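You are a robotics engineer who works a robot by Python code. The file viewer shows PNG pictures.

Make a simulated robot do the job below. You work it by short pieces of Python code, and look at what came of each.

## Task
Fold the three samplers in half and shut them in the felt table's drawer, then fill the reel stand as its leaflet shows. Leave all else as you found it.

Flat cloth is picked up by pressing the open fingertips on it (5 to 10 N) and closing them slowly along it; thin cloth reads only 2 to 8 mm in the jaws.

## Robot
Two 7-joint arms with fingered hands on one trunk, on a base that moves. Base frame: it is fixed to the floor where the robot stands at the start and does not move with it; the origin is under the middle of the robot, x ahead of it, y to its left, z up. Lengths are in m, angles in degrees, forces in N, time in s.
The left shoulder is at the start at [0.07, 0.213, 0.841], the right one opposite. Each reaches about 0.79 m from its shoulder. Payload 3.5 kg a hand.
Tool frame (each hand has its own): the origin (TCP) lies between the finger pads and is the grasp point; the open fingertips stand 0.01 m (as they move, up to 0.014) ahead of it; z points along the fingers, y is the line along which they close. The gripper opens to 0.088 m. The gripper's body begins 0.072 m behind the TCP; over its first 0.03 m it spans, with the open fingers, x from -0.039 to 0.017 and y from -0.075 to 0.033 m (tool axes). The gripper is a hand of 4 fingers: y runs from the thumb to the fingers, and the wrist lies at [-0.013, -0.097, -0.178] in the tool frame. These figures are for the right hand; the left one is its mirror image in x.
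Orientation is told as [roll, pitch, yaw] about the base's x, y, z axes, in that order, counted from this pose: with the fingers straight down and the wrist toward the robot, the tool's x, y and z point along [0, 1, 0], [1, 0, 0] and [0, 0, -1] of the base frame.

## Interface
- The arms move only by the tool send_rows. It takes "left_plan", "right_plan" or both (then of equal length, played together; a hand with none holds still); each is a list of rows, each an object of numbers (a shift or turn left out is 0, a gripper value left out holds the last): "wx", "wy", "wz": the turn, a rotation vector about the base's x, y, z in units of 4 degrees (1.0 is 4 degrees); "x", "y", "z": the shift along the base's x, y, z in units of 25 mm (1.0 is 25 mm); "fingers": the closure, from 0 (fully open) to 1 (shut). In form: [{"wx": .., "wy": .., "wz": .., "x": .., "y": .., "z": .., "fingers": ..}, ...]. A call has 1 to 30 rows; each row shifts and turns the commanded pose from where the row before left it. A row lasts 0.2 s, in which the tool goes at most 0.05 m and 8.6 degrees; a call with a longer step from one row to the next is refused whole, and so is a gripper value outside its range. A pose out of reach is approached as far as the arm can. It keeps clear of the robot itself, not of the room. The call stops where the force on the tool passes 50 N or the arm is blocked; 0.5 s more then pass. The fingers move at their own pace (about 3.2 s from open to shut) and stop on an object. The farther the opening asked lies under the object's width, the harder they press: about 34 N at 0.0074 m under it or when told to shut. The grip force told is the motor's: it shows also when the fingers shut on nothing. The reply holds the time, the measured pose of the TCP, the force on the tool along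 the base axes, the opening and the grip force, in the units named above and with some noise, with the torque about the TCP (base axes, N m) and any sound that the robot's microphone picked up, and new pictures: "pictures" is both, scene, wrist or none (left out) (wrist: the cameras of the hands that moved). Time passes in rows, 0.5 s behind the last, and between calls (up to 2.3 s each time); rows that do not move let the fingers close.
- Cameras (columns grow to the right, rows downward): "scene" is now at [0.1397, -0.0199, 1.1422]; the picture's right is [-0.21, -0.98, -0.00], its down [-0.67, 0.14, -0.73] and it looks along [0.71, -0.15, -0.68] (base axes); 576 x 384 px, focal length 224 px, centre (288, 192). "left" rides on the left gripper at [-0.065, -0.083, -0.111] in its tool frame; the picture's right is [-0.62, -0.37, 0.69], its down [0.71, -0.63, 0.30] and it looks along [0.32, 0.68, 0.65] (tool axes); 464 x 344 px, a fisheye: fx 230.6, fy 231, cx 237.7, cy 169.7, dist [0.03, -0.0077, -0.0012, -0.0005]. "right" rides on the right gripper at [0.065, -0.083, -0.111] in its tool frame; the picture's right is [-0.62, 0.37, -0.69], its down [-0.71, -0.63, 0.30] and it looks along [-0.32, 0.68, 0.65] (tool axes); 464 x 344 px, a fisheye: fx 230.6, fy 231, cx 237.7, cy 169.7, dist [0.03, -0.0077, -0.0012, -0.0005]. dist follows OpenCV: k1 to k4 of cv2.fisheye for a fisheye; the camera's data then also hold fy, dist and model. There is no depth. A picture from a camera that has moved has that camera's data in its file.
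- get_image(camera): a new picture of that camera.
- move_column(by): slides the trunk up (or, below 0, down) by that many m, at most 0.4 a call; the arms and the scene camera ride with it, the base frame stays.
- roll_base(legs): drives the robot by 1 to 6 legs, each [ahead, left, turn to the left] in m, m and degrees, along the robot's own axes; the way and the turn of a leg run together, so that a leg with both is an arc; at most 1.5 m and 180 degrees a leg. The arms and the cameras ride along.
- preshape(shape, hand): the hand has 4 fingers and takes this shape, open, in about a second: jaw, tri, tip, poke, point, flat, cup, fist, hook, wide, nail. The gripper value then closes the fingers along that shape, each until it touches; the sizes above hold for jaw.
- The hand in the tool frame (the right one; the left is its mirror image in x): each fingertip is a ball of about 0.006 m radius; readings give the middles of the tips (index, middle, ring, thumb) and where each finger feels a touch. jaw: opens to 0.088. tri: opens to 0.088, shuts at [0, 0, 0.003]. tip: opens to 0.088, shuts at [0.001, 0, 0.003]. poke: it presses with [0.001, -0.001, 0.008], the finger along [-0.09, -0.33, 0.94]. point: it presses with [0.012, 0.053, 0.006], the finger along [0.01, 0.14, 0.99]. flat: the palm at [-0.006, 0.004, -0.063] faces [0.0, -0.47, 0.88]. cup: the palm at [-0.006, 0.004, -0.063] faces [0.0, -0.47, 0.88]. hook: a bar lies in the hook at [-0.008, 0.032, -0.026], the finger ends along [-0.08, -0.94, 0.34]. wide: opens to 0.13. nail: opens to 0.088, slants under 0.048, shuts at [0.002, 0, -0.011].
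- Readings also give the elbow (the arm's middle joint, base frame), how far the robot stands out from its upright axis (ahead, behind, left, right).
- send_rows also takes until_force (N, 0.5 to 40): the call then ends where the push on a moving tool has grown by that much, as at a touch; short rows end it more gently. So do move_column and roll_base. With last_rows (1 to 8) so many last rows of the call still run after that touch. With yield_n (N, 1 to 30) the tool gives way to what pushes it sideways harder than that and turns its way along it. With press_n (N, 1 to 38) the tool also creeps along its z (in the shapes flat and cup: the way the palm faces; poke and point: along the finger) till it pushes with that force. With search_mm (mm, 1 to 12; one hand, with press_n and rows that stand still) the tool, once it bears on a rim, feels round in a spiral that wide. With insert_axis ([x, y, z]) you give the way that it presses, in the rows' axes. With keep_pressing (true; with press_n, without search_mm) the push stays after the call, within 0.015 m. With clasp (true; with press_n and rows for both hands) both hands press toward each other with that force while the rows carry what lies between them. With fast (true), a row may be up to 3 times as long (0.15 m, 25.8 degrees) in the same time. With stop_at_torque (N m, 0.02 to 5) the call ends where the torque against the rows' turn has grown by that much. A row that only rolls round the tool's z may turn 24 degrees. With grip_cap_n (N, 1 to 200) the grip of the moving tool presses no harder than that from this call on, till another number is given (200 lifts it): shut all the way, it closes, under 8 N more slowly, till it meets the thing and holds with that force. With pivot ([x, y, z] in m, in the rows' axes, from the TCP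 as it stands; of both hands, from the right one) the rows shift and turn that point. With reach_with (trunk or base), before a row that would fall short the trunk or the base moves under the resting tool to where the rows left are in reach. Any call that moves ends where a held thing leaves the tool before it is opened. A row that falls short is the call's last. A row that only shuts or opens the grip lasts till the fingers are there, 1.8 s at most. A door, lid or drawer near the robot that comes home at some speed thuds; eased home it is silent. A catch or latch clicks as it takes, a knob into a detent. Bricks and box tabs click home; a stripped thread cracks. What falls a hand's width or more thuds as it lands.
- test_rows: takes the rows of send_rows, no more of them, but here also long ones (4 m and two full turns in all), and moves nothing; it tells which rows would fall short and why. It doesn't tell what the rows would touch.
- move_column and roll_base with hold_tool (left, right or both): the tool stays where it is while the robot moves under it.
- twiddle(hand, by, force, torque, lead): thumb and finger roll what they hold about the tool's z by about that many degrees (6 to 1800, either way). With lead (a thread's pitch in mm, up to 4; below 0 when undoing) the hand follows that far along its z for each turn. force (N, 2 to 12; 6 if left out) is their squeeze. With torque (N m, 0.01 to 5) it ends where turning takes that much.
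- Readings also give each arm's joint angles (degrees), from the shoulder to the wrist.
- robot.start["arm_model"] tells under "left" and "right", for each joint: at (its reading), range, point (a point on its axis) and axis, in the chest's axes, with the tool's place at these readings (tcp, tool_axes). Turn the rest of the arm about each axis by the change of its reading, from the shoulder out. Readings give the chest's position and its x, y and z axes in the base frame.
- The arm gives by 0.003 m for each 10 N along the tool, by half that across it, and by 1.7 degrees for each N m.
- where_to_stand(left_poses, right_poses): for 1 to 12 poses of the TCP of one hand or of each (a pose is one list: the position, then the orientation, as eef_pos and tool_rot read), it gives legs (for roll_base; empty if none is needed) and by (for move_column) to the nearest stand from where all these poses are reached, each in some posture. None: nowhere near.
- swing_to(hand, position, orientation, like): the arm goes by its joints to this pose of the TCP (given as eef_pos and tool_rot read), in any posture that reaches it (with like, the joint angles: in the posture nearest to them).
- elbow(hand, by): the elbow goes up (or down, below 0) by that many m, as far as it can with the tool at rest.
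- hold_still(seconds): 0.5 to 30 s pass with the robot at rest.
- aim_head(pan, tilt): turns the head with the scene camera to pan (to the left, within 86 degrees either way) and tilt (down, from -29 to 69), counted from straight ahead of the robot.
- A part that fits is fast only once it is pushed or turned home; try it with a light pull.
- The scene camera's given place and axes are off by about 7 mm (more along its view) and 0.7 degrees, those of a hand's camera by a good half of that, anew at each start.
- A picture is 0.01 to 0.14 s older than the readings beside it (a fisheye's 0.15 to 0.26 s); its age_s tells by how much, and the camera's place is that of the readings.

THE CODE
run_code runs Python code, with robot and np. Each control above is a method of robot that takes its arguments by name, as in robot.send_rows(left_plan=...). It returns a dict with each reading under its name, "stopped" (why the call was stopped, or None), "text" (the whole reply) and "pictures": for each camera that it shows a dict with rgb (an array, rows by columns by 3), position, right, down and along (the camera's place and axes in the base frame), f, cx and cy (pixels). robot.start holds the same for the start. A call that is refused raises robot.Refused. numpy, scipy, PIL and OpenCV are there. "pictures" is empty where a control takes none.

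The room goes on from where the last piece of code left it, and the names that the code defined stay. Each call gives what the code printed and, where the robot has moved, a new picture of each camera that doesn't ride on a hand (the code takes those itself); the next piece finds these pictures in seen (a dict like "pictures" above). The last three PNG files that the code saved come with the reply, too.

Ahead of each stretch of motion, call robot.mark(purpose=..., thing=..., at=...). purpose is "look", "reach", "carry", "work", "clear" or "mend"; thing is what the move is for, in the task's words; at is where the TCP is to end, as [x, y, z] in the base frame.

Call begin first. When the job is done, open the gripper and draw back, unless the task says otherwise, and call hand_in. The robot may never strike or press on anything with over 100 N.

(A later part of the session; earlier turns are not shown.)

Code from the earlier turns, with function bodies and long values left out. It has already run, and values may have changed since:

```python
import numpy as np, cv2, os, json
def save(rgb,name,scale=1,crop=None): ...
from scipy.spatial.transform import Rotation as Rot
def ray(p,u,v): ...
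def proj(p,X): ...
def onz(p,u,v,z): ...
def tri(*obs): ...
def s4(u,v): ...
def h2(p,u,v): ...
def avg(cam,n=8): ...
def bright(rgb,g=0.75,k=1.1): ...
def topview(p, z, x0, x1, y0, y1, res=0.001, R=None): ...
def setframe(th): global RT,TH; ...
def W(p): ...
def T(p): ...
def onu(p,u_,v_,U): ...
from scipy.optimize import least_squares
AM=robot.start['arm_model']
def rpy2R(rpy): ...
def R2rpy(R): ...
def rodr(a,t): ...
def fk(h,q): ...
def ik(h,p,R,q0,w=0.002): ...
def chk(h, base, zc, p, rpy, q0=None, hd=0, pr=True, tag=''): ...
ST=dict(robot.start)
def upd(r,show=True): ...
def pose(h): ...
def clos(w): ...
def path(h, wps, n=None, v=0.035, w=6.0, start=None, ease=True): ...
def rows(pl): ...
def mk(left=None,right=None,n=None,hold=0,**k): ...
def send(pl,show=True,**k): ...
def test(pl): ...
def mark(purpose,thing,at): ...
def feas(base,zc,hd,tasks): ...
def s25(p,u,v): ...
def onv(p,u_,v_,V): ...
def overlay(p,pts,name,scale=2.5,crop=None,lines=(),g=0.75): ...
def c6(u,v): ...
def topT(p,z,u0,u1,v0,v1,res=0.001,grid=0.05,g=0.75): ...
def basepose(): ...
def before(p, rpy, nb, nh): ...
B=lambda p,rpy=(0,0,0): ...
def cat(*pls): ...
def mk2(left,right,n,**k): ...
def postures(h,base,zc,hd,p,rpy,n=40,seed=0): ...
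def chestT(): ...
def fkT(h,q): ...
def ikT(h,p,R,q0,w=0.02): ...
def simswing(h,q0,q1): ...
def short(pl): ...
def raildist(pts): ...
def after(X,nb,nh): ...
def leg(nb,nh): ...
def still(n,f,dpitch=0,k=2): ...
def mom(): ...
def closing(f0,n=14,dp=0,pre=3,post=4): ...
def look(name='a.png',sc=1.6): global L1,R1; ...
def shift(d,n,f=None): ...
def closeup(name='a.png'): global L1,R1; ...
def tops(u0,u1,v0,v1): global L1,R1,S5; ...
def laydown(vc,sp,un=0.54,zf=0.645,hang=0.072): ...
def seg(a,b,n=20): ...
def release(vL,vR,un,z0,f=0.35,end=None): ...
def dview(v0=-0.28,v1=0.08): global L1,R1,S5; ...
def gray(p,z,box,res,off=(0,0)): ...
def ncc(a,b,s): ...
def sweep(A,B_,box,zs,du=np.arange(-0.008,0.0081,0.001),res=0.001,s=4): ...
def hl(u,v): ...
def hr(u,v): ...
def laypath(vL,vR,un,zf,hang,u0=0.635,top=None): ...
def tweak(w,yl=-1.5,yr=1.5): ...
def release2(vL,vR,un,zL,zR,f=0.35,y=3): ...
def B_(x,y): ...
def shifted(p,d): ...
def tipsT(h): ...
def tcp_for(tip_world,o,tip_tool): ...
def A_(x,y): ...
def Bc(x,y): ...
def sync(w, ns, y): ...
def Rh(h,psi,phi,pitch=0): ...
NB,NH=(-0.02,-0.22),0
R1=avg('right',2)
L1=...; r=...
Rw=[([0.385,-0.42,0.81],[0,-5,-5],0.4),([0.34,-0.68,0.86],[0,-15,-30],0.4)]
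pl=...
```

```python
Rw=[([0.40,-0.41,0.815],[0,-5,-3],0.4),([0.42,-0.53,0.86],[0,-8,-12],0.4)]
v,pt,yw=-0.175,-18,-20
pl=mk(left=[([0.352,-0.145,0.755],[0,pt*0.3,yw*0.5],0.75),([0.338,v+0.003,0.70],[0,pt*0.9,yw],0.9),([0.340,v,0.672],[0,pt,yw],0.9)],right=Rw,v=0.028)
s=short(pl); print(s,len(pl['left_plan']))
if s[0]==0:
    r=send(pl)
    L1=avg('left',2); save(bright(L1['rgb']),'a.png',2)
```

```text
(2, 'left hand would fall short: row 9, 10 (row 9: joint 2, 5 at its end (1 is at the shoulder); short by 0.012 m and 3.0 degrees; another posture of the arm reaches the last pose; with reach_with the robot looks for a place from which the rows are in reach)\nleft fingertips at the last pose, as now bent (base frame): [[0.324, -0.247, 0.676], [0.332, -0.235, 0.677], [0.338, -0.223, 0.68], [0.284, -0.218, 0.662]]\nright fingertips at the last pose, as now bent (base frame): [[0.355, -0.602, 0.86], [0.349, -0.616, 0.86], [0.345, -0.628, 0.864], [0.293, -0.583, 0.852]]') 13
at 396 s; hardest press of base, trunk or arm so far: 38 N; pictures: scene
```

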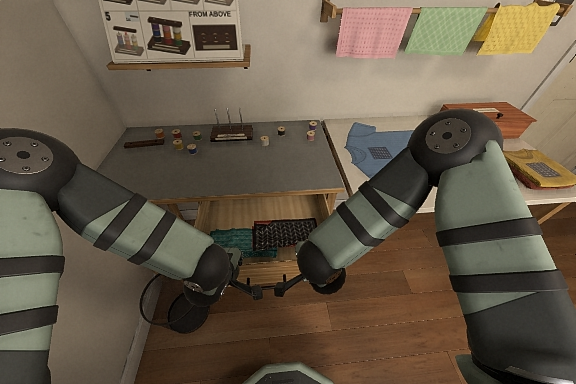

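```python
for v,pt,yw,n in ((-0.172,-15,-28,16),(-0.168,-12,-30,17),(-0.165,-12,-35,19)):
    pl=mk(left=[([0.352,-0.14,0.755],[0,pt*0.3,yw*0.5],0.75),([0.338,v+0.003,0.70],[0,pt*0.9,yw],0.9),([0.339,v,0.672],[0,pt,yw],0.9)],right=Rw,v=0.028,n=n)
    s=short(pl); print(s)
    if s[0]==0: break
if s[0]==0:
    r=send(pl)
    L1=avg('left',2); save(bright(L1['rgb']),'a.png',2); print(np.round(tipsT('left'),3))
```

```text
(0, 'every row is in reach\nleft fingertips at the last pose, as now bent (base frame): [[0.321, -0.247, 0.675], [0.331, -0.235, 0.676], [0.338, -0.225, 0.679], [0.285, -0.212, 0.664]]\nright fingertips at the last pose, as now bent (base frame): [[0.355, -0.602, 0.86], [0.349, -0.616, 0.86], [0.345, -0.628, 0.864], [0.293, -0.583, 0.852]]')
stopped: None | t 401.7 | base [-0.0564, -0.2154, -9.8] chest z 1.0694 out [0.49, 0.26, 0.37, 0.55]
  left [ 0.3393 -0.1728  0.6723] rpy [  0.  -14.9 -28.2] F [-2.   0.1  2.3] w 0.0091 g 0.1 q [  79   20   23  124  -63   64 -111] el [0.32 0.08 0.99]
  right [ 0.4201 -0.5306  0.86  ] rpy [  0.3  -8.1 -11.9] F [-0.5  0.1 -1.1] w 0.0535 g 0.1 q [147  64  26 137  53  36 -20] el [ 0.15 -0.69  1.17]
   left_touch: [-, -, [0.0262, 0.0204, -0.0017], -] | left joints allow a turn about the tool's z of: [140.0, -10.0] | right joints allow a turn about the tool's z of: [220.0, -210.0] | hardest press of base, trunk or arm so far: 38 N | stops so far: 1
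[[ 0.346 -0.183  0.671]
 [ 0.354 -0.17   0.673]
 [ 0.359 -0.157  0.675]
 [ 0.33  -0.168  0.667]]
at 402 s; hardest press of base, trunk or arm so far: 38 N; pictures: scene, a.png
```

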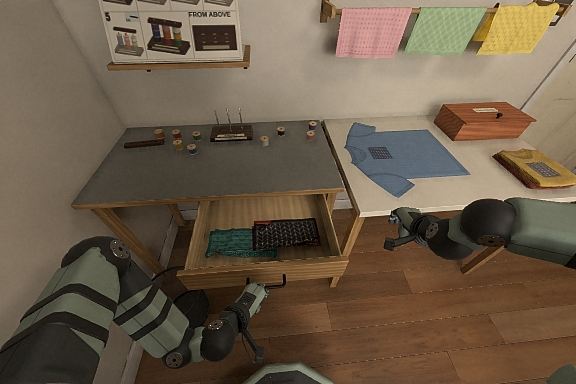

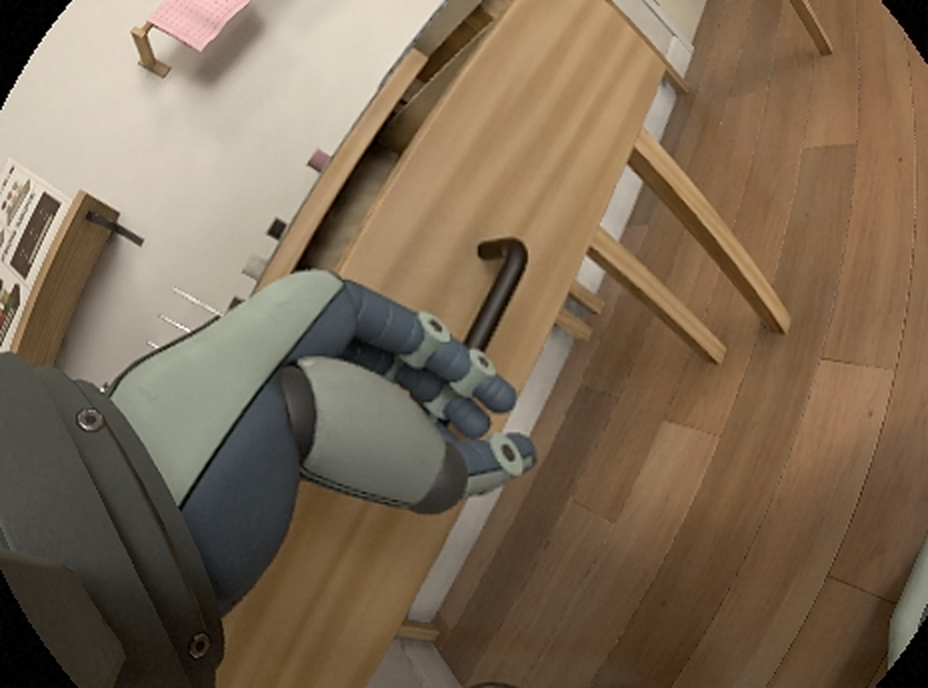

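```python
mark('work','drawer',[0.625,-0.185,0.675])
pl=mk(left=[([0.44,-0.178,0.674],[0,-27,-20],0.9),([0.585,-0.186,0.676],[0,-42,-10],0.9)],v=0.017)
s=short(pl); print(s,len(pl['left_plan']))
if s[0]==0:
    r=send(pl)
    L1=avg('left',2); save(bright(L1['rgb']),'a.png',2); print(np.round(tipsT('left'),3))
```

```text
(0, 'every row is in reach\nleft fingertips at the last pose, as now bent (base frame): [[0.552, -0.291, 0.679], [0.557, -0.277, 0.681], [0.559, -0.263, 0.682], [0.538, -0.28, 0.667]]') 19
stopped: None | t 405.9 | base [-0.0564, -0.2155, -9.8] chest z 1.0698 out [0.63, 0.26, 0.33, 0.55]
  left [ 0.5836 -0.1862  0.6755] rpy [  0.3 -42.3  -9.9] F [-2.8 -0.4  2.1] w 0.009 g 0.1 q [ 68  12  42  72 -47  56 -87] el [0.31 0.04 0.94]
  right [ 0.42   -0.5309  0.8598] rpy [  0.3  -8.1 -11.9] F [ 0.   0.  -0.9] w 0.0535 g 0.0 q [147  64  26 137  53  36 -20] el [ 0.15 -0.69  1.17]
   left_touch: [-, -, [0.0265, 0.011, 0.0058], -] | left joints allow a turn about the tool's z of: [180.0, -140.0] | hardest press of base, trunk or arm so far: 38 N | stops so far: 1
[[ 0.593 -0.193  0.679]
 [ 0.595 -0.179  0.68 ]
 [ 0.596 -0.164  0.683]
 [ 0.577 -0.185  0.666]]
at 406 s; hardest press of base, trunk or arm so far: 38 N; pictures: scene, a.png
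```

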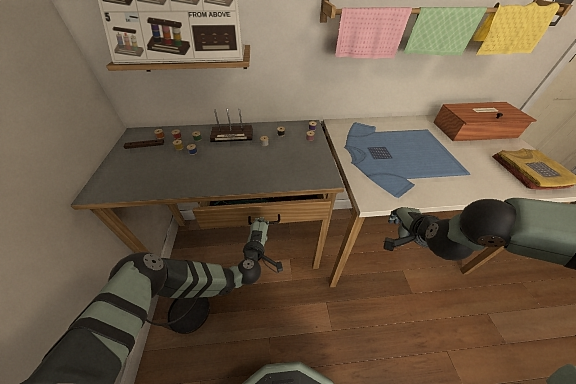

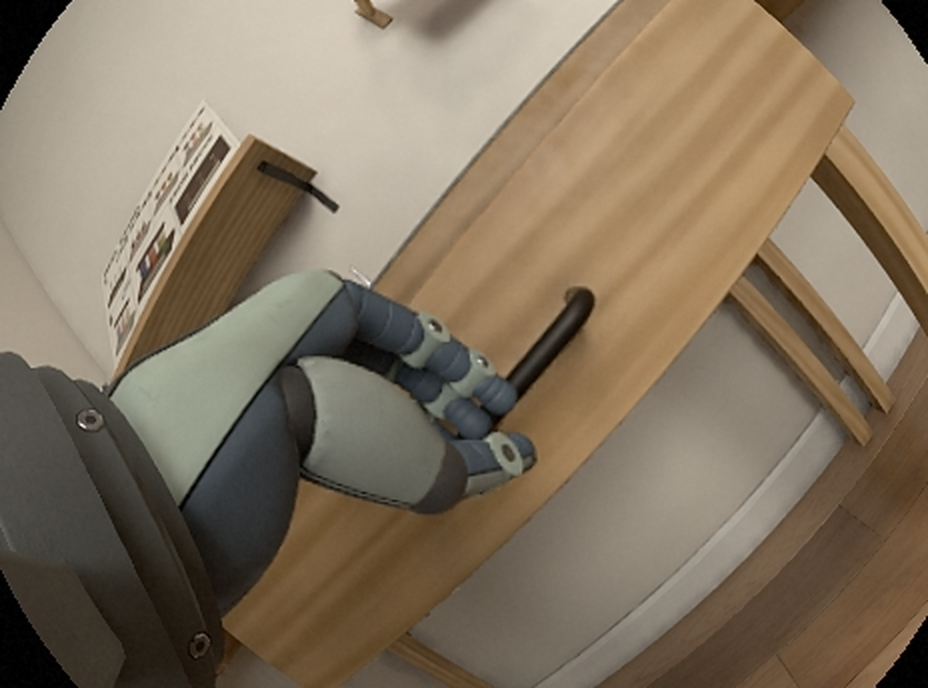

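```python
pl=mk(left=[([0.595,-0.186,0.671],[0,-42,-8],0.9),([0.645,-0.186,0.670],[0,-42,-6],0.9)],v=0.006,ease=False)
print(short(pl)[0],len(pl['left_plan']))
r=send(pl,until_force=7)
print(r['text'][:700]); print(np.round(tipsT('left'),3))
L1=avg('left',2); save(bright(L1['rgb']),'a.png',2)
S=avg('scene',3); save(bright(S['rgb']),'b.png',6,(170,160,360,270))
```

```text
0 11
stopped: stopped in row 11 (left hand): the force on the tool changed by as much as was asked; the commanded pose now lies on the row's line, as far along as the tool got | t 408.9 | base [-0.0564, -0.2155, -9.8] chest z 1.0698 out [0.68, 0.26, 0.31, 0.55]
  left [ 0.6319 -0.1868  0.6703] rpy [ -0.1 -41.9  -6.2] F [-6.8  0.1  2.1] w 0.008 g 0.1 q [ 65   8  50  58 -33  50 -78] el [0.31 0.02 0.93]
  right [ 0.4197 -0.5307  0.8601] rpy [  0.3  -8.1 -11.9] F [ 0.2  0.4 -0.7] w 0.0535 g 0.1 q [147  64  26 137  53  36 -20] el [ 0.15 -0.69  1.17]
   left_touch: [-, [0.0098, 0.0168, 0.0048], [0.0266, 0.015, 0.0022], -] | left joints allow a turn about the tool's z of: [140.0, -80.0] | heard: thud | hardest press of base, trunk or arm so far: 38 N | stops so far: 1
clock: 408.9
left_eef_pos: [0.5907, -0.292, 0.6703]
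left_tool_rot: [-0.1, -41.9, -16.0]
left_ft_force: [-6.7, 1.3, 2.1]
left_moment: [0.05, 0.01, 0.18]
left_grip_width: 0.008
left_grasp_force: 0.1
left_shape: jaw
left_fingertips: [[-0.0053, 0.01, 0.0043], [0.0085, 0.0089, 0.003], [0.0229, 0.0108, 0.0004], [-0.0003, -0.0115, 0.0024]]
left_touch: [-, [0.0098, 0.0168, 0.0048], [0.0266, 0.015, 0.0022], -]
left_joint angles: [64.7, 8.3, 50.1, 57.5, -33.1, 50.5, -78.1]
left_elbow: [0.305, -0.0369, 0.927]
right_eef_pos: [0.3228, -0.5946, 0.8601]
right_tool_rot: [0.3, -8.1, -21.7]
right_ft_force: [0.3, 0.4, -0.7]
right_moment: [-0.06, -0.03, -0.05]
right_grip_width: 0.0535
right_grasp_force: 0.1
rig
[[ 0.642 -0.193  0.674]
 [ 0.641 -0.179  0.674]
 [ 0.643 -0.165  0.677]
 [ 0.625 -0.186  0.661]]
at 409 s; hardest press of base, trunk or arm so far: 38 N; pictures: scene, a.png, b.png
```

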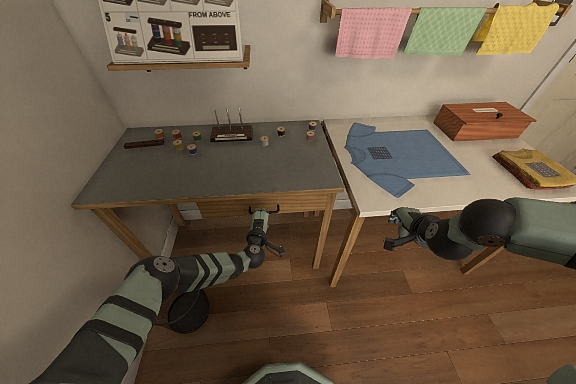

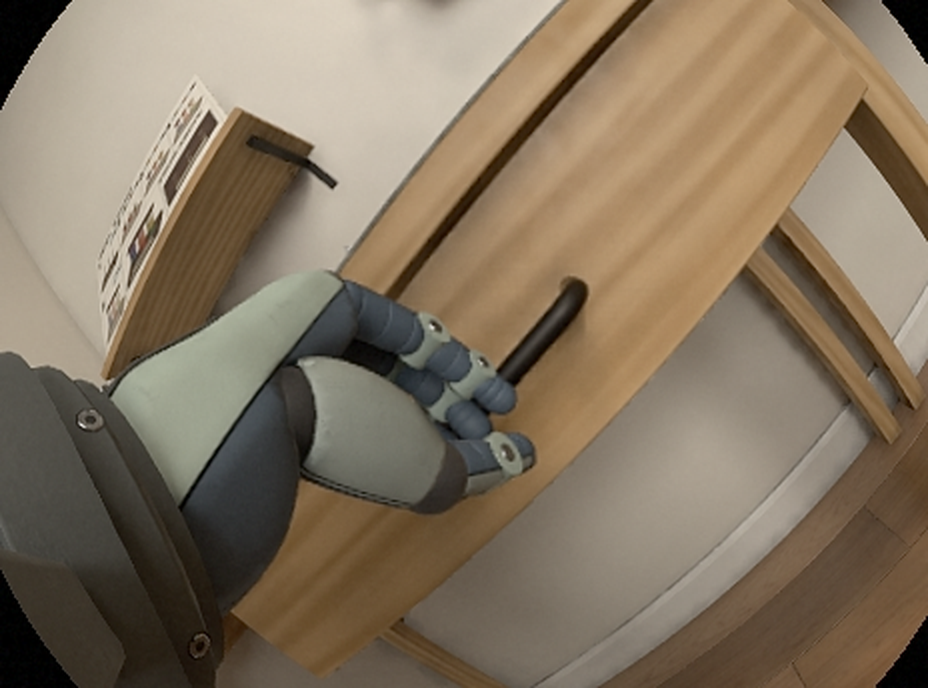

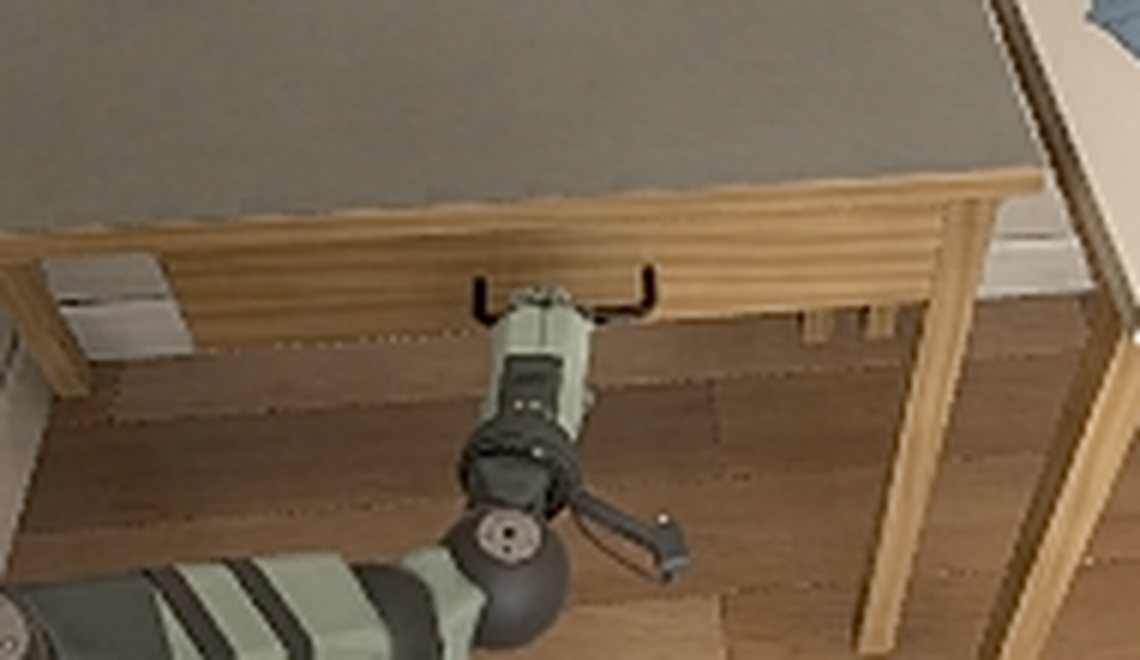

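```python
S=avg('scene',6); S0=S
save(bright(S['rgb']),'a.png',6,(110,95,335,170))
save(bright(S['rgb']),'b.png',6,(95,30,265,90))
save(topT(S,0.80,0.88,1.18,-0.50,0.48,0.0007),'c.png')
for base,hd in (((0.44,-0.22),-12),((0.44,-0.22),-25),((0.44,-0.28),-5)):
    print('BASE',base,hd)
    for ps,ph,z in ((0,50,0.92),(-10,50,0.92),(-5,50,0.81)):
        print(' psi',ps,'phi',ph); postures('left',base,1.07,hd,[1.07,-0.045,z],Rh('left',ps,ph),n=25)
```

```text
BASE (0.44, -0.22) -12
 psi 0 phi 50
left [1.07, -0.045, 0.92] 
   sw  -16 [133 -21  -2 106  40  -4 126] [ 0.74 -0.17  1.24] margin 2
   sw   13 [130  -2  18 102  65   6 115] [ 0.78 -0.09  1.24] margin 19
   sw   34 [124  11  35  99  82  15 109] [ 0.81 -0.04  1.21] margin 2
 psi -10 phi 50
left [1.07, -0.045, 0.92] 
   sw  -19 [136 -21  -6 112  31   8 122] [ 0.74 -0.17  1.25] margin 2
   sw   16 [133   4  19 109  61  17 109] [ 0.78 -0.06  1.25] margin 23
   sw   44 [124  21  40 106  82  28 101] [0.81 0.01 1.21] margin 2
   sw   88 [ 75  48  88 109 -60 113 -71] [0.8  0.13 1.01] margin 2
   sw  113 [ 50  46 127 113 -17 108 -52] [0.77 0.13 0.94] margin 7
   sw  128 [ 41  39 145 113  10 108 -40] [0.76 0.11 0.91] margin 2
 psi -5 phi 50
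left [1.07, -0.045, 0.81] 
   sw  -14 [114 -21  -6 101  42   9 133] [ 0.79 -0.18  1.16] margin 2
   sw   11 [113  -4  14  98  61  18 122] [ 0.82 -0.11  1.16] margin 19
   sw   43 [105  15  39  94  82  33 110] [ 0.84 -0.03  1.12] margin 2
   sw   74 [ 71  38  70  94 -79 110 -68] [0.81 0.08 0.98] margin 5
   sw   87 [ 61  43  88  99 -52 104 -53] [0.79 0.11 0.96] margin 11
   sw  101 [ 50  45 108 103 -19 102 -34] [0.77 0.12 0.93] margin 13
   sw  121 [ 39  39 134 102  28 102  -6] [0.75 0.11 0.9 ] margin 13
BASE (0.44, -0.22) -25
 psi 0 phi 50
left [1.07, -0.045, 0.92] 
   sw  -30 [132 -21 -21 119  27   2 134] [ 0.75 -0.24  1.24] margin 2
   sw   17 [135  13  11 115  69  12 121] [ 0.82 -0.09  1.26] margin 15
   sw   32 [132  23  22 114  82  17 118] [ 0.84 -0.05  1.23] margin 2
 psi -10 phi 50
left [1.07, -0.045, 0.92] 
   sw  -33 [133 -21 -26 124  19  15 128] [ 0.75 -0.23  1.24] margin 2
   sw   20 [139  18   9 121  65  23 114] [ 0.82 -0.06  1.26] margin 19
   sw   40 [134  32  24 119  82  29 110] [ 0.84 -0.01  1.23] margin 2
   sw   87 [ 61  70 102 122 -51 113 -62] [0.81 0.14 1.01] margin 2
   sw  104 [ 33  65 140 123 -28 111 -55] [0.79 0.14 0.96] margin 4
 psi -5 phi 50
left [1.07, -0.045, 0.81] 
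   sw  -32 [111 -21 -24 113  28  14 146] [ 0.8  -0.26  1.14] margin 2
   sw   12 [116  10   7 110  64  24 130] [ 0.86 -0.13  1.17] margin 20
   sw   66 [ 72  60  66 109 -70 110 -53] [0.84 0.1  1.01] margin 5
   sw   89 [ 39  64 114 113 -30 104 -35] [0.8  0.13 0.96] margin 11
   sw  107 [ 21  57 145 114   4 103 -19] [0.77 0.13 0.92] margin 2
BASE (0.44, -0.28) -5
 psi 0 phi 50
left [1.07, -0.045, 0.92] 
   sw  -17 [132 -21  -4 102  35   0 121] [ 0.74 -0.2   1.23] margin 2
   sw   12 [130  -2  17  99  59   9 108] [ 0.77 -0.11  1.24] margin 21
   sw   43 [120  16  42  95  82  24  98] [ 0.79 -0.03  1.2 ] margin 2
   sw   93 [ 73  41  93 100 -55 113 -70] [0.77 0.08 1.  ] margin 2
   sw  114 [ 56  40 122 104 -16 109 -49] [0.75 0.08 0.95] margin 6
   sw  133 [ 47  33 145 103  22 109 -29] [0.74 0.05 0.91] margin 2
 psi -10 phi 50
left [1.07, -0.045, 0.92] 
   sw  -21 [134 -21  -9 108  25  12 116] [ 0.74 -0.19  1.24] margin 2
   sw   15 [133   5  17 106  53  20 100] [ 0.76 -0.08  1.25] margin 28
   sw   57 [117  29  52 101  82  37  85] [0.78 0.03 1.18] margin 2
   sw   88 [ 74  42  88 101 -81 108 -94] [0.77 0.08 1.01] margin 3
   sw  102 [ 62  44 107 105 -56 103 -81] [0.75 0.09 0.97] margin 12
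   sw  118 [ 48  42 131 108 -20 100 -61] [0.73 0.09 0.93] margin 15
 psi -5 phi 50
left [1.07, -0.045, 0.81] 
   sw  -17 [113 -21  -8  97  36  13 127] [ 0.78 -0.2   1.15] margin 2
   sw   10 [113  -4  12  95  54  22 114] [ 0.8  -0.12  1.16] margin 19
   sw   58 [98 23 53 89 82 46 92] [ 0.81 -0.    1.09] margin 2
   sw   92 [ 58  35  90  89 -82  97 -88] [0.76 0.05 0.94] margin 2
   sw  108 [ 47  43 117  99  -6  93 -32] [0.72 0.09 0.92] margin 22
   sw  122 [ 44  38 134  96  46  94   5] [0.73 0.07 0.91] margin 13
at 409 s; hardest press of base, trunk or arm so far: 38 N; pictures: a.png, b.png, c.png
```

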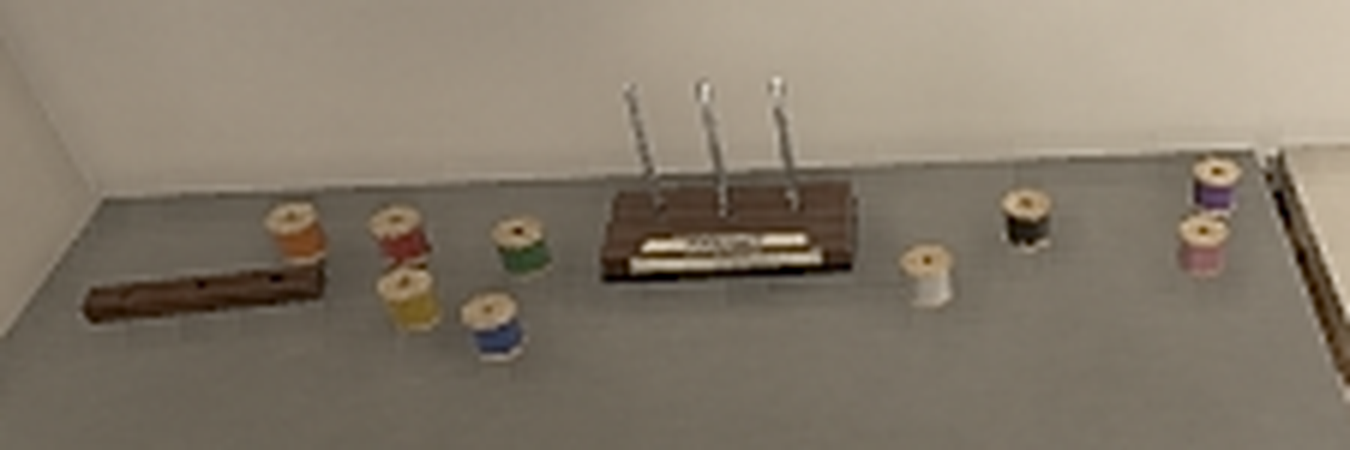

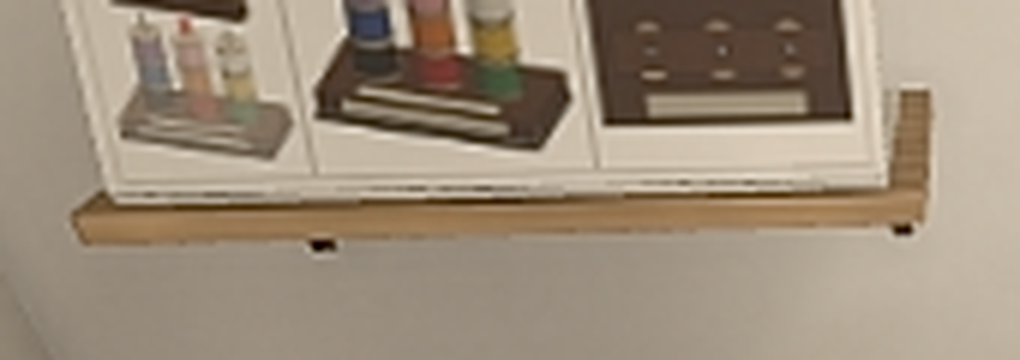

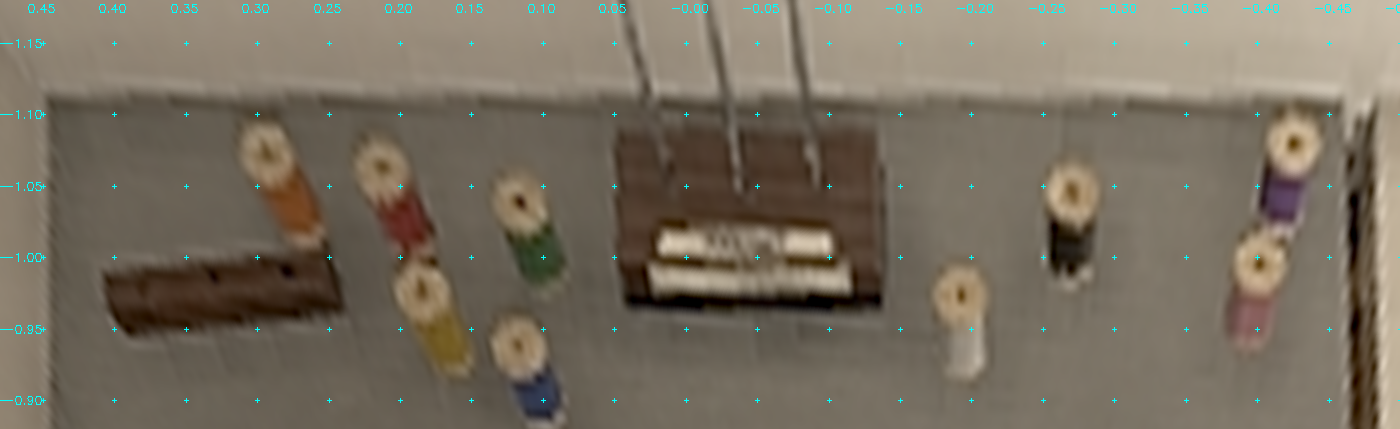

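```python
pL,RL=pose('left')
def toolpt(pic,px,py,x,h='left'):
    p,R=pose(h); o,d=ray(pic,px,py); o=R.T@(T(o)-p); d=R.T@T(d); return o+d*(x-o[0])/d[0]
for n,(a,b),x in [('idx tip',(497,395),-0.005),('DIP',(481,367),-0.012),('PIP',(433,327),-0.013),('MCP',(335,295),-0.014),('knuckle top',(320,270),-0.01),('thumb tip',(520,450),0),('thumb IP',(508,455),-0.007),('thumb MCP',(440,478),-0.002),('thumb MCP out',(430,513),0),('thenar top',(330,358),-0.008),('thenar low',(305,475),-0.008),('thenar base',(300,420),-0.012)]:
    print(n,np.round(toolpt(L1,(a+.5)/2-.5,(b+.5)/2-.5,x),4))
print(ST['left_fingertips'])
R1=avg('right',4); save(bright(R1['rgb']),'a.png',2.5)
save(bright(S['rgb']),'b.png',12,(215,195,305,280))
```

```text
idx tip [-0.005   0.0115  0.0034]
DIP [-0.012   0.0134 -0.01  ]
PIP [-0.013   0.0244 -0.0269]
MCP [-0.014   0.017  -0.0647]
knuckle top [-0.01    0.0357 -0.0646]
thumb tip [ 0.     -0.0083  0.0079]
thumb IP [-0.007  -0.0194 -0.0123]
thumb MCP [-0.002  -0.0269 -0.0372]
thumb MCP out [ 0.     -0.036  -0.0426]
thenar top [-0.008  -0.0017 -0.0657]
thenar low [-0.008  -0.0367 -0.077 ]
thenar base [-0.012  -0.028  -0.0786]
[[-0.0053, 0.01, 0.0043], [0.0085, 0.0089, 0.003], [0.0229, 0.0108, 0.0004], [-0.0003, -0.0115, 0.0024]]
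at 409 s; hardest press of base, trunk or arm so far: 38 N; pictures: a.png, b.png
```

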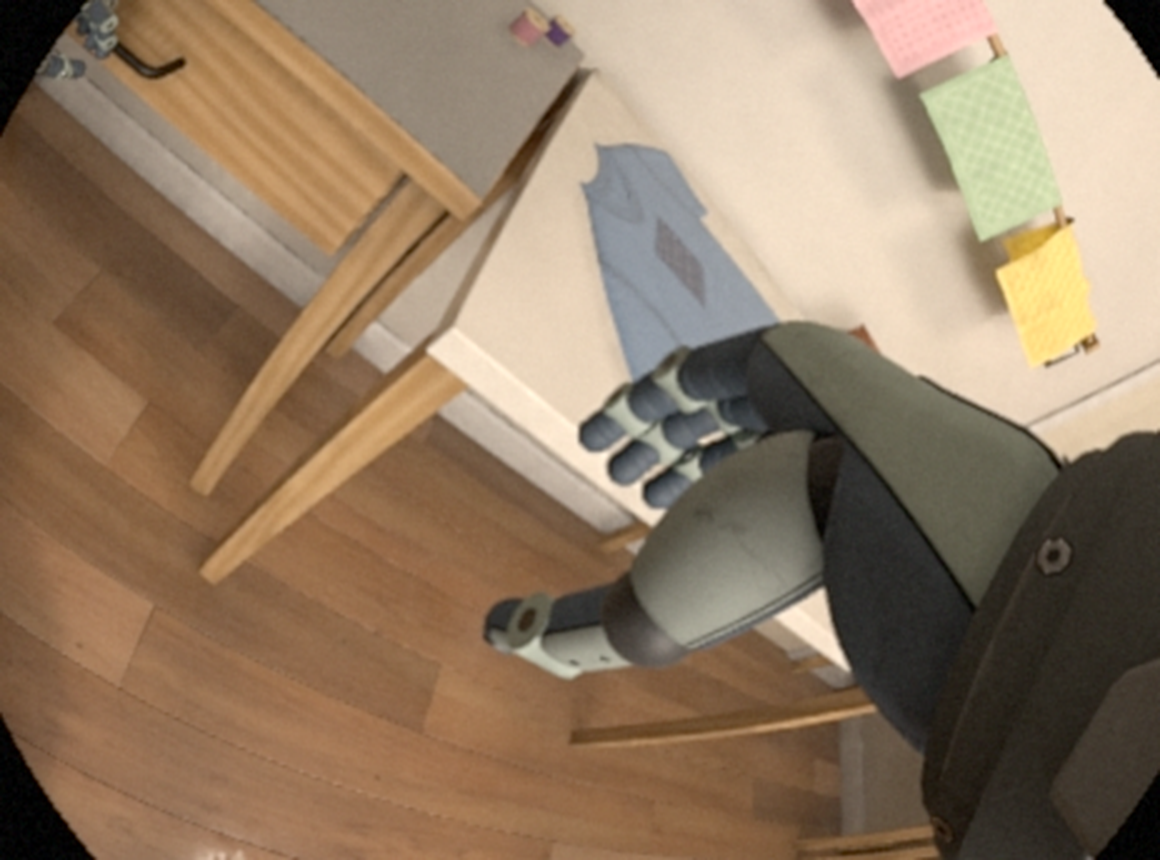

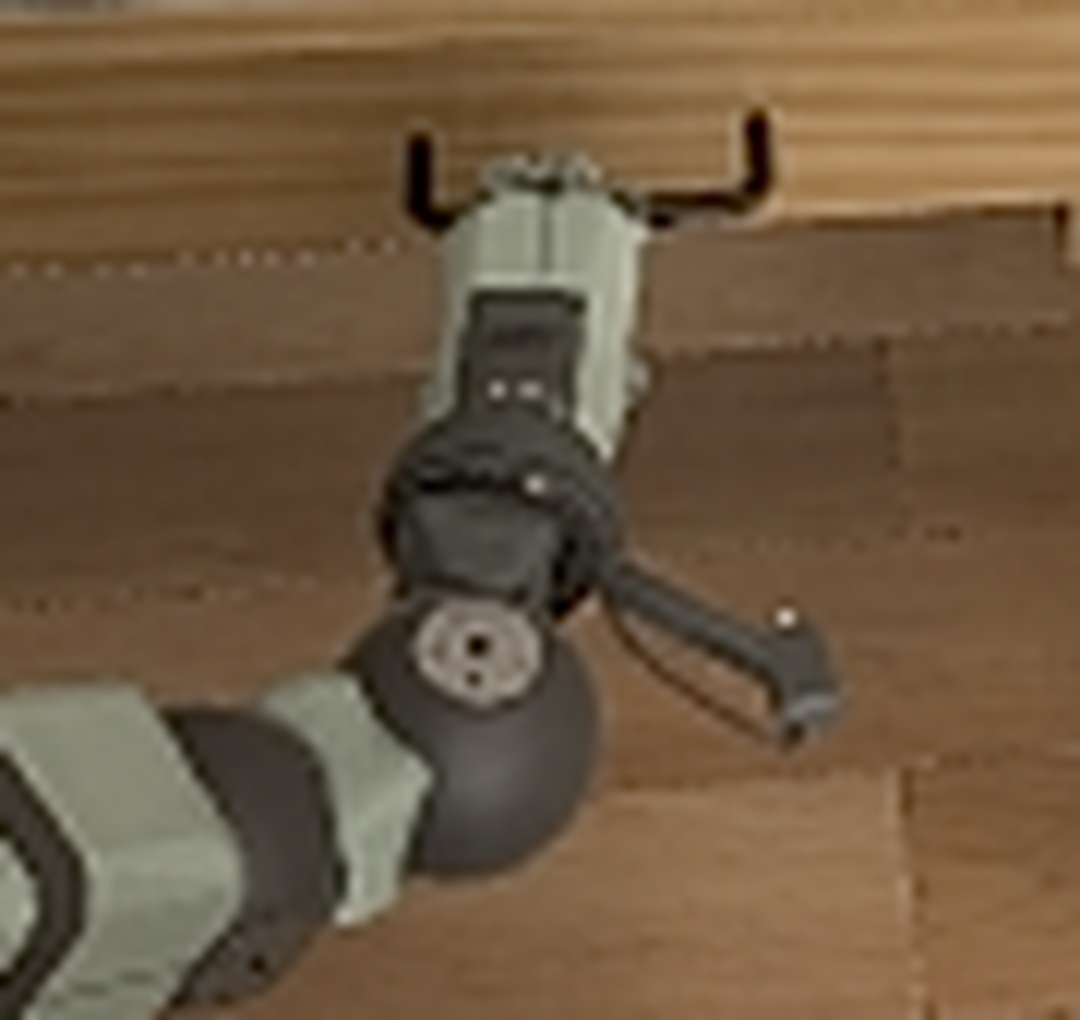

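```python
REEL={'orange':(1.073,0.293),'red':(1.063,0.212),'yellow':(0.976,0.185),'green':(1.038,0.116),'blue':(0.938,0.117),'white':(0.973,-0.193),'black':(1.044,-0.271),'pink':(0.996,-0.402),'purple':(1.08,-0.425)}
ZT=0.764; RH=0.034; RR=0.0175
def handpts(a,others=None):
    segs=[[(-0.003,a,0.003,.006),(-0.005,a+0.003,-0.011,.007),(-0.007,0.02+0.45*a,-0.028,.008),(-0.008,0.021,-0.062,.012)],
          [(0,-a,0.003,.006),(0,-a-0.007,-0.012,.007),(0,-0.019-0.7*a,-0.037,.011),(0.002,-0.018-0.25*a,-0.06,.018),(0.005,-0.035,-0.085,.022)]]
    segs+=others if others is not None else [[(x,0.021,-0.06,.011),(x,0.026,-0.02,.008),(x,0.008,-0.018,.007),(x,-0.004,-0.032,.006)] for x in (0.009,0.027)]
    for x in (-0.005,0.01,0.025): segs.append([(x,0.018,-0.064,.014),(x,-0.02,-0.10,.016),(0.013+(x-0.013)*0.5,-0.055,-0.135,.02)])
    segs+=[[(0.013,-0.062,-0.14,.032),(0.013,-0.097,-0.178,.036)],[(0.0,-0.075,-0.15,.008),(-0.068,-0.087,-0.118,.016)]]
    out=[]
    for s in segs:
        s=np.array(s,float)
        for i in range(len(s)-1): out+=list(np.linspace(s[i],s[i+1],6))
    return np.array(out)
def d_cyl(Pw,c,r,z0,z1):
    dr=np.hypot(Pw[:,0]-c[0],Pw[:,1]-c[1])-r; dz=np.maximum(z0-Pw[:,2],Pw[:,2]-z1)
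    return np.where((dr>0)&(dz>0),np.hypot(dr,dz),np.maximum(dr,dz))
def d_box(Pw,lo,hi):
    q=np.maximum(np.array(lo)-Pw,Pw-np.array(hi)); return np.linalg.norm(np.maximum(q,0),axis=1)+np.minimum(q.max(1),0)
PINS=[(1.075,0.009),(1.06,-0.044),(1.068,-0.097)]
def clear(p,R,a,reels,stacks=(0,0,0),skip_pin=None,bar=True,H=None):
    H=handpts(a) if H is None else H; Pw=H[:,:3]@R.T+p; r=H[:,3]; o={}
    for n in reels: o[n]=d_cyl(Pw,REEL[n],RR,0,ZT+RH)
    for i,c in enumerate(PINS):
        o['pin%d'%i]=d_cyl(Pw,c,0.003,0,0.897)
        if stacks[i] and i!=skip_pin: o['stack%d'%i]=d_cyl(Pw,c,RR,0,0.785+RH*stacks[i])
    o['stand']=d_box(Pw,[1.0,-0.135,0],[1.12,0.05,0.787]); o['table']=Pw[:,2]-ZT; o['wall']=1.17-Pw[:,0]; o['lwall']=0.49-Pw[:,1]
    o['shelf']=d_box(Pw,[0.955,-0.17,1.08],[1.3,0.3,1.5])
    if bar: o['bar']=d_box(Pw,[0.985,0.255,0],[1.035,0.425,ZT+0.015])
    d={k:float((v-r).min()) for k,v in o.items()}; k=min((k for k in d if k!='table'),key=d.get); return d[k],k,d['table']
ORDER=['black','red','green','blue','orange','yellow','purple','pink','white']
for phi in (40,50):
    print('phi',phi)
    for i,n in enumerate(ORDER):
        row=[]
        for psi in range(-90,61,15):
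            c,k,tb=clear(np.array([*REEL[n],ZT+0.019]),Rh('left',psi,phi),0.029,ORDER[i+1:]); row.append('%d:%d'%(psi,c*1000))
        print(' ',n,' '.join(row),'table %d'%(tb*1000))
    for j in range(3):
        print('  pin',j,[ '%d:%d%s'%((psi,)+(lambda c:(c[0]*1000,c[1]))(clear(np.array([*PINS[j],0.785+RH+0.021]),Rh('left',psi,phi),0.026,[],(2,2,2),j))) for psi in range(-40,21,10)])
```

```text
phi 40
  black -90:29 -75:28 -60:22 -45:18 -30:16 -15:21 0:31 15:43 30:46 45:44 60:42 table 8
  red -90:3 -75:0 -60:3 -45:10 -30:2 -15:1 0:9 15:12 30:7 45:7 60:10 table 8
  green -90:22 -75:22 -60:16 -45:10 -30:7 -15:10 0:15 15:12 30:13 45:4 60:-22 table 8
  blue -90:-2 -75:4 -60:15 -45:19 -30:21 -15:24 0:28 15:33 30:40 45:47 60:42 table 8
  orange -90:2 -75:2 -60:4 -45:6 -30:2 -15:0 0:-3 15:-6 30:-6 45:-6 60:-6 table 8
  yellow -90:19 -75:16 -60:17 -45:23 -30:31 -15:34 0:35 15:36 30:41 45:47 60:41 table 8
  purple -90:19 -75:16 -60:17 -45:18 -30:16 -15:9 0:4 15:4 30:13 45:24 60:10 table 8
  pink -90:97 -75:109 -60:117 -45:123 -30:134 -15:147 0:151 15:154 30:135 45:113 60:94 table 8
  white -90:6 -75:9 -60:18 -45:26 -30:25 -15:27 0:30 15:35 30:42 45:50 60:57 table 8
  pin 0 ['-40:8stack1', '-30:4stack1', '-20:0stack1', '-10:-3stack1', '0:-5stack1', '10:-4stack1', '20:-4pin1']
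  pin 1 ['-40:-1stack0', '-30:0stack0', '-20:0stack0', '-10:2stack0', '0:0stack2', '10:-3stack2', '20:-6stack2']
  pin 2 ['-40:-15stack1', '-30:-9stack1', '-20:-3stack1', '-10:0stack1', '0:0stack1', '10:0stack1', '20:2stack1']
phi 50
  black -90:18 -75:15 -60:8 -45:5 -30:7 -15:14 0:29 15:43 30:33 45:26 60:24 table 2
  red -90:-7 -75:-8 -60:0 -45:4 -30:-2 -15:0 0:6 15:0 30:-4 45:0 60:-9 table 2
  green -90:13 -75:10 -60:3 -45:-1 -30:-3 -15:4 0:2 15:2 30:8 45:2 60:-23 table 2
  blue -90:-8 -75:4 -60:15 -45:18 -30:21 -15:25 0:28 15:33 30:40 45:47 60:40 table 2
  orange -90:2 -75:2 -60:3 -45:0 -30:-2 -15:-4 0:-7 15:-8 30:-11 45:-11 60:-8 table 2
  yellow -90:10 -75:8 -60:13 -45:22 -30:31 -15:33 0:35 15:36 30:41 45:47 60:48 table 2
  purple -90:17 -75:12 -60:10 -45:8 -30:3 -15:-2 0:-6 15:-2 30:12 45:24 60:21 table 2
  pink -90:74 -75:96 -60:110 -45:119 -30:131 -15:146 0:150 15:155 30:151 45:129 60:105 table 2
  white -90:-1 -75:8 -60:18 -45:24 -30:25 -15:28 0:30 15:35 30:42 45:50 60:57 table 2
  pin 0 ['-40:8stack1', '-30:5stack1', '-20:1stack1', '-10:-3stack1', '0:-7stack1', '10:-7stack1', '20:-7stack1']
  pin 1 ['-40:-1stack0', '-30:0stack0', '-20:0stack0', '-10:3stack0', '0:1stack2', '10:-2stack2', '20:-6stack2']
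  pin 2 ['-40:-15stack1', '-30:-9stack1', '-20:-3stack1', '-10:-2stack1', '0:-1stack1', '10:0stack1', '20:3stack1']
at 409 s; hardest press of base, trunk or arm so far: 38 N; pictures: none, as the robot has not moved
```

```python
L1=avg('left',6)
save(bright(L1['rgb']),'a.png',8,(40,30,180,150))
save(bright(S0['rgb']),'b.png',20,(225,40,262,76))
```

```text
at 409 s; hardest press of base, trunk or arm so far: 38 N; pictures: a.png, b.png
```

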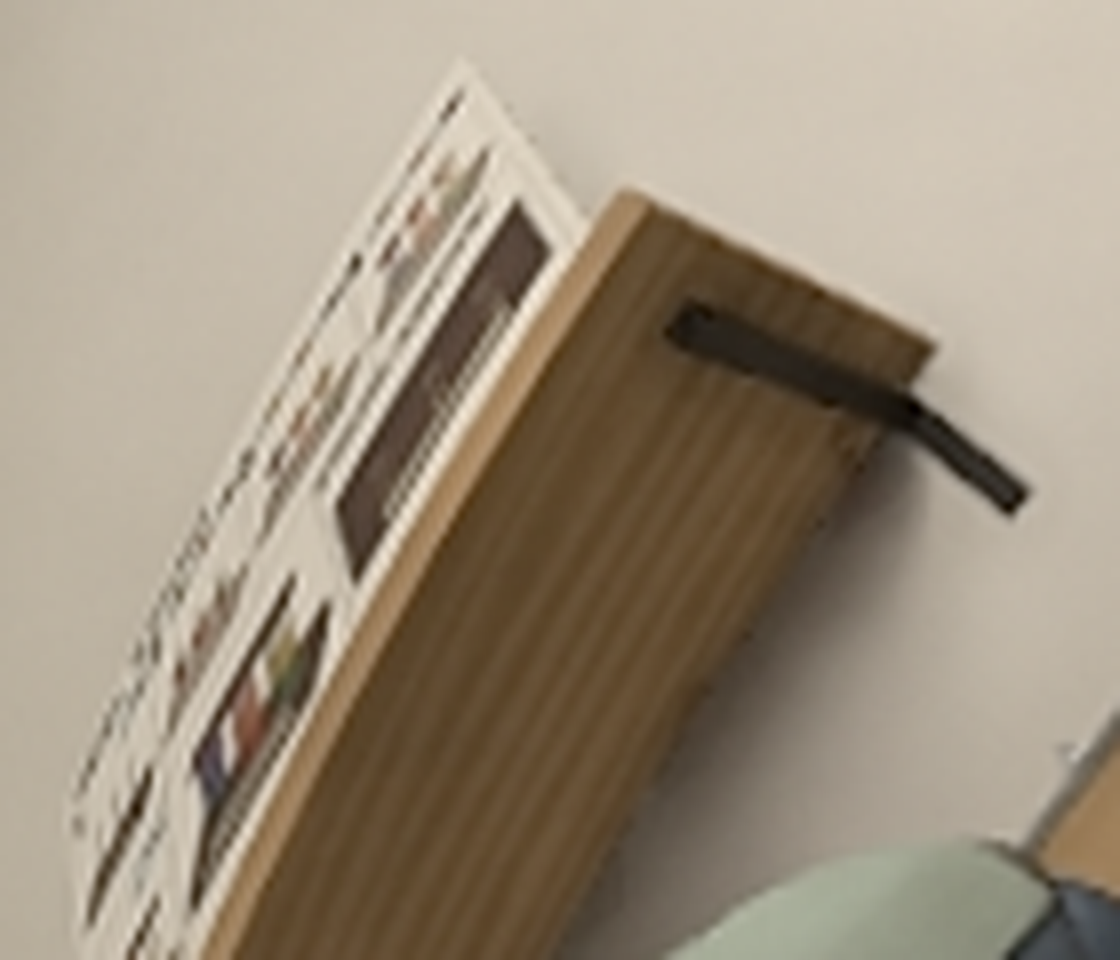

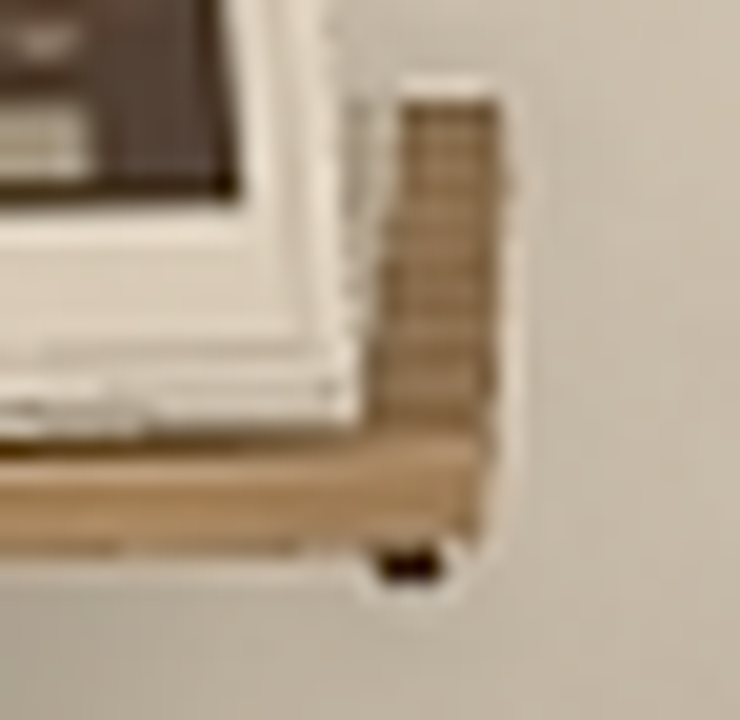

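```python
a_=lambda x,y:(L1,40+(x+.5)/8-.5,30+(y+.5)/8-.5); b_=lambda x,y:(S0,225+(x+.5)/20-.5,40+(y+.5)/20-.5)
for n,a,b in [('front low',(655,203),(480,548)),('front top',(622,187),(490,432)),('bracket low',(1022,503),(410,585))]:
    X,e=tri(a_(*a),b_(*b)); print(n,np.round(T(X),3),e)
for n,a in [('back low',(938,345)),('bracket front',(672,330))]: print(n,np.round(T(onz(*a_(*a),1.085)),3))
```

```text
front low [ 0.978 -0.159  1.088] [0.0019, 0.0019]
front top [ 0.98  -0.16   1.105] [0.0053, 0.0053]
bracket low [ 1.19  -0.126  1.012] [0.0029, 0.0029]
back low [ 1.185 -0.152  1.085]
bracket front [ 1.022 -0.121  1.085]
at 409 s; hardest press of base, trunk or arm so far: 38 N; pictures: none, as the robot has not moved
```

```python
lo_,hi_=np.array(AM['left']['range']).T
def best(base,zc,hd,p,R,q0):
    Rb=Rot.from_euler('z',hd,degrees=True).as_matrix();c=np.array([base[0],base[1],zc]); pp=Rb.T@(np.array(p)-c); RR_=Rb.T@R
    def f(q):
        P_,Rr,_=fk('left',q); m=np.minimum(q-lo_,hi_-q)
        return np.r_[(P_-pp)*300,Rot.from_matrix(Rr@RR_.T).as_rotvec()*60,np.maximum(0,35-m)**2/1500]
    s=least_squares(f,np.clip(q0,lo_+2,hi_-2),bounds=(lo_,hi_),x_scale=30,max_nfev=40)
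    P_,Rr,pts=fk('left',s.x); e=np.linalg.norm(P_-pp)+0.2*Rot.from_matrix(Rr@RR_.T).magnitude()
    return s.x,(np.minimum(s.x-lo_,hi_-s.x).min() if e<0.002 else -1),pts@Rb.T+c
PH=45
KEY=[('black',(*REEL['black'],0.784),-15),('red',(*REEL['red'],0.784),-45),('red0',(*REEL['red'],0.784),5),('green',(*REEL['green'],0.784),5),('blue',(*REEL['blue'],0.784),-10),('orange',(*REEL['orange'],0.784),-50),('purple',(*REEL['purple'],0.784),-55),('pink',(*REEL['pink'],0.784),-45),
     ('p0t',(*PINS[0],0.922),-15),('p1t',(*PINS[1],0.922),-10),('p2t',(*PINS[2],0.922),-5),('p1b',(*PINS[1],0.815),-10),('p2b',(*PINS[2],0.815),-5)]
import time as _t; t0=_t.time()
for base,hd,zc in (((0.44,-0.22),-12,1.07),((0.44,-0.22),-12,0.92),((0.44,-0.24),0,0.95),((0.42,-0.15),-15,0.95)):
    for fam,q0 in (('up',[125,4,19,105,55,17,105]),('low',[55,42,115,105,-15,100,-50])):
        out=[]
        for n,p,ps in KEY:
            q,m,pts=best(base,zc,hd,p,Rh('left',ps,PH),np.array(q0,float)); out.append('%s:%d'%(n,m))
            if n=='p1t': el=(np.round(q),np.round(pts[3],2),np.round(pts[4],2))
        print(base,hd,zc,fam,' '.join(out),el)
print(_t.time()-t0)
```

```text
(0.44, -0.22) -12 1.07 up black:1 red:36 red0:42 green:34 blue:15 orange:29 purple:20 pink:7 p0t:31 p1t:25 p2t:17 p1b:24 p2b:16 (array([136.,   3.,  17., 110.,  57.,  11., 105.]), array([ 0.77, -0.07,  1.26]), array([ 0.87, -0.16,  1.09]))
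(0.44, -0.22) -12 1.07 low black:8 red:34 red0:-1 green:18 blue:15 orange:34 purple:23 pink:25 p0t:10 p1t:1 p2t:-1 p1b:14 p2b:6 (array([ 52.,  45., 126., 113., -23., 113., -61.]), array([0.77, 0.12, 0.94]), array([ 0.88, -0.07,  1.  ]))
(0.44, -0.22) -12 0.92 up black:2 red:29 red0:28 green:28 blue:2 orange:30 purple:17 pink:5 p0t:14 p1t:15 p2t:18 p1b:26 p2b:18 (array([155.,   8.,  23., 104.,  63.,  -5.,  85.]), array([ 0.7 , -0.03,  1.18]), array([ 0.86, -0.15,  1.08]))
(0.44, -0.22) -12 0.92 low black:-1 red:-1 red0:4 green:0 blue:2 orange:-1 purple:20 pink:10 p0t:-1 p1t:-1 p2t:-1 p1b:-1 p2b:-1 (array([ 59.,  38., 147., 112., -10., 115., -74.]), array([0.8 , 0.09, 0.82]), array([ 0.89, -0.06,  0.96]))
(0.44, -0.24) 0 0.95 up black:-1 red:34 red0:39 green:30 blue:13 orange:48 purple:8 pink:0 p0t:25 p1t:23 p2t:12 p1b:22 p2b:12 (array([145.,   1.,  31.,  95.,  60.,  -2.,  83.]), array([ 0.7 , -0.04,  1.18]), array([ 0.86, -0.15,  1.08]))
(0.44, -0.24) 0 0.95 low black:4 red:34 red0:0 green:10 blue:13 orange:33 purple:9 pink:13 p0t:4 p1t:-1 p2t:-1 p1b:7 p2b:2 (array([ 64.,  22., 141., 101.,  -3., 115., -68.]), array([0.77, 0.07, 0.85]), array([ 0.88, -0.07,  0.99]))
(0.42, -0.15) -15 0.95 up black:-1 red:25 red0:34 green:29 blue:3 orange:28 purple:10 pink:0 p0t:20 p1t:21 p2t:11 p1b:20 p2b:12 (array([148.,  -1.,  22.,  98.,  62.,  -9.,  93.]), array([ 0.71, -0.02,  1.19]), array([ 0.86, -0.15,  1.07]))
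(0.42, -0.15) -15 0.95 low black:1 red:-1 red0:9 green:0 blue:3 orange:-1 purple:11 pink:15 p0t:-1 p1t:-1 p2t:-1 p1b:-1 p2b:-1 (array([ 59.,  32., 144., 106.,  -1., 115., -60.]), array([0.81, 0.11, 0.84]), array([ 0.89, -0.04,  0.97]))
3.8920910358428955
at 409 s; hardest press of base, trunk or arm so far: 38 N; pictures: none, as the robot has not moved
```

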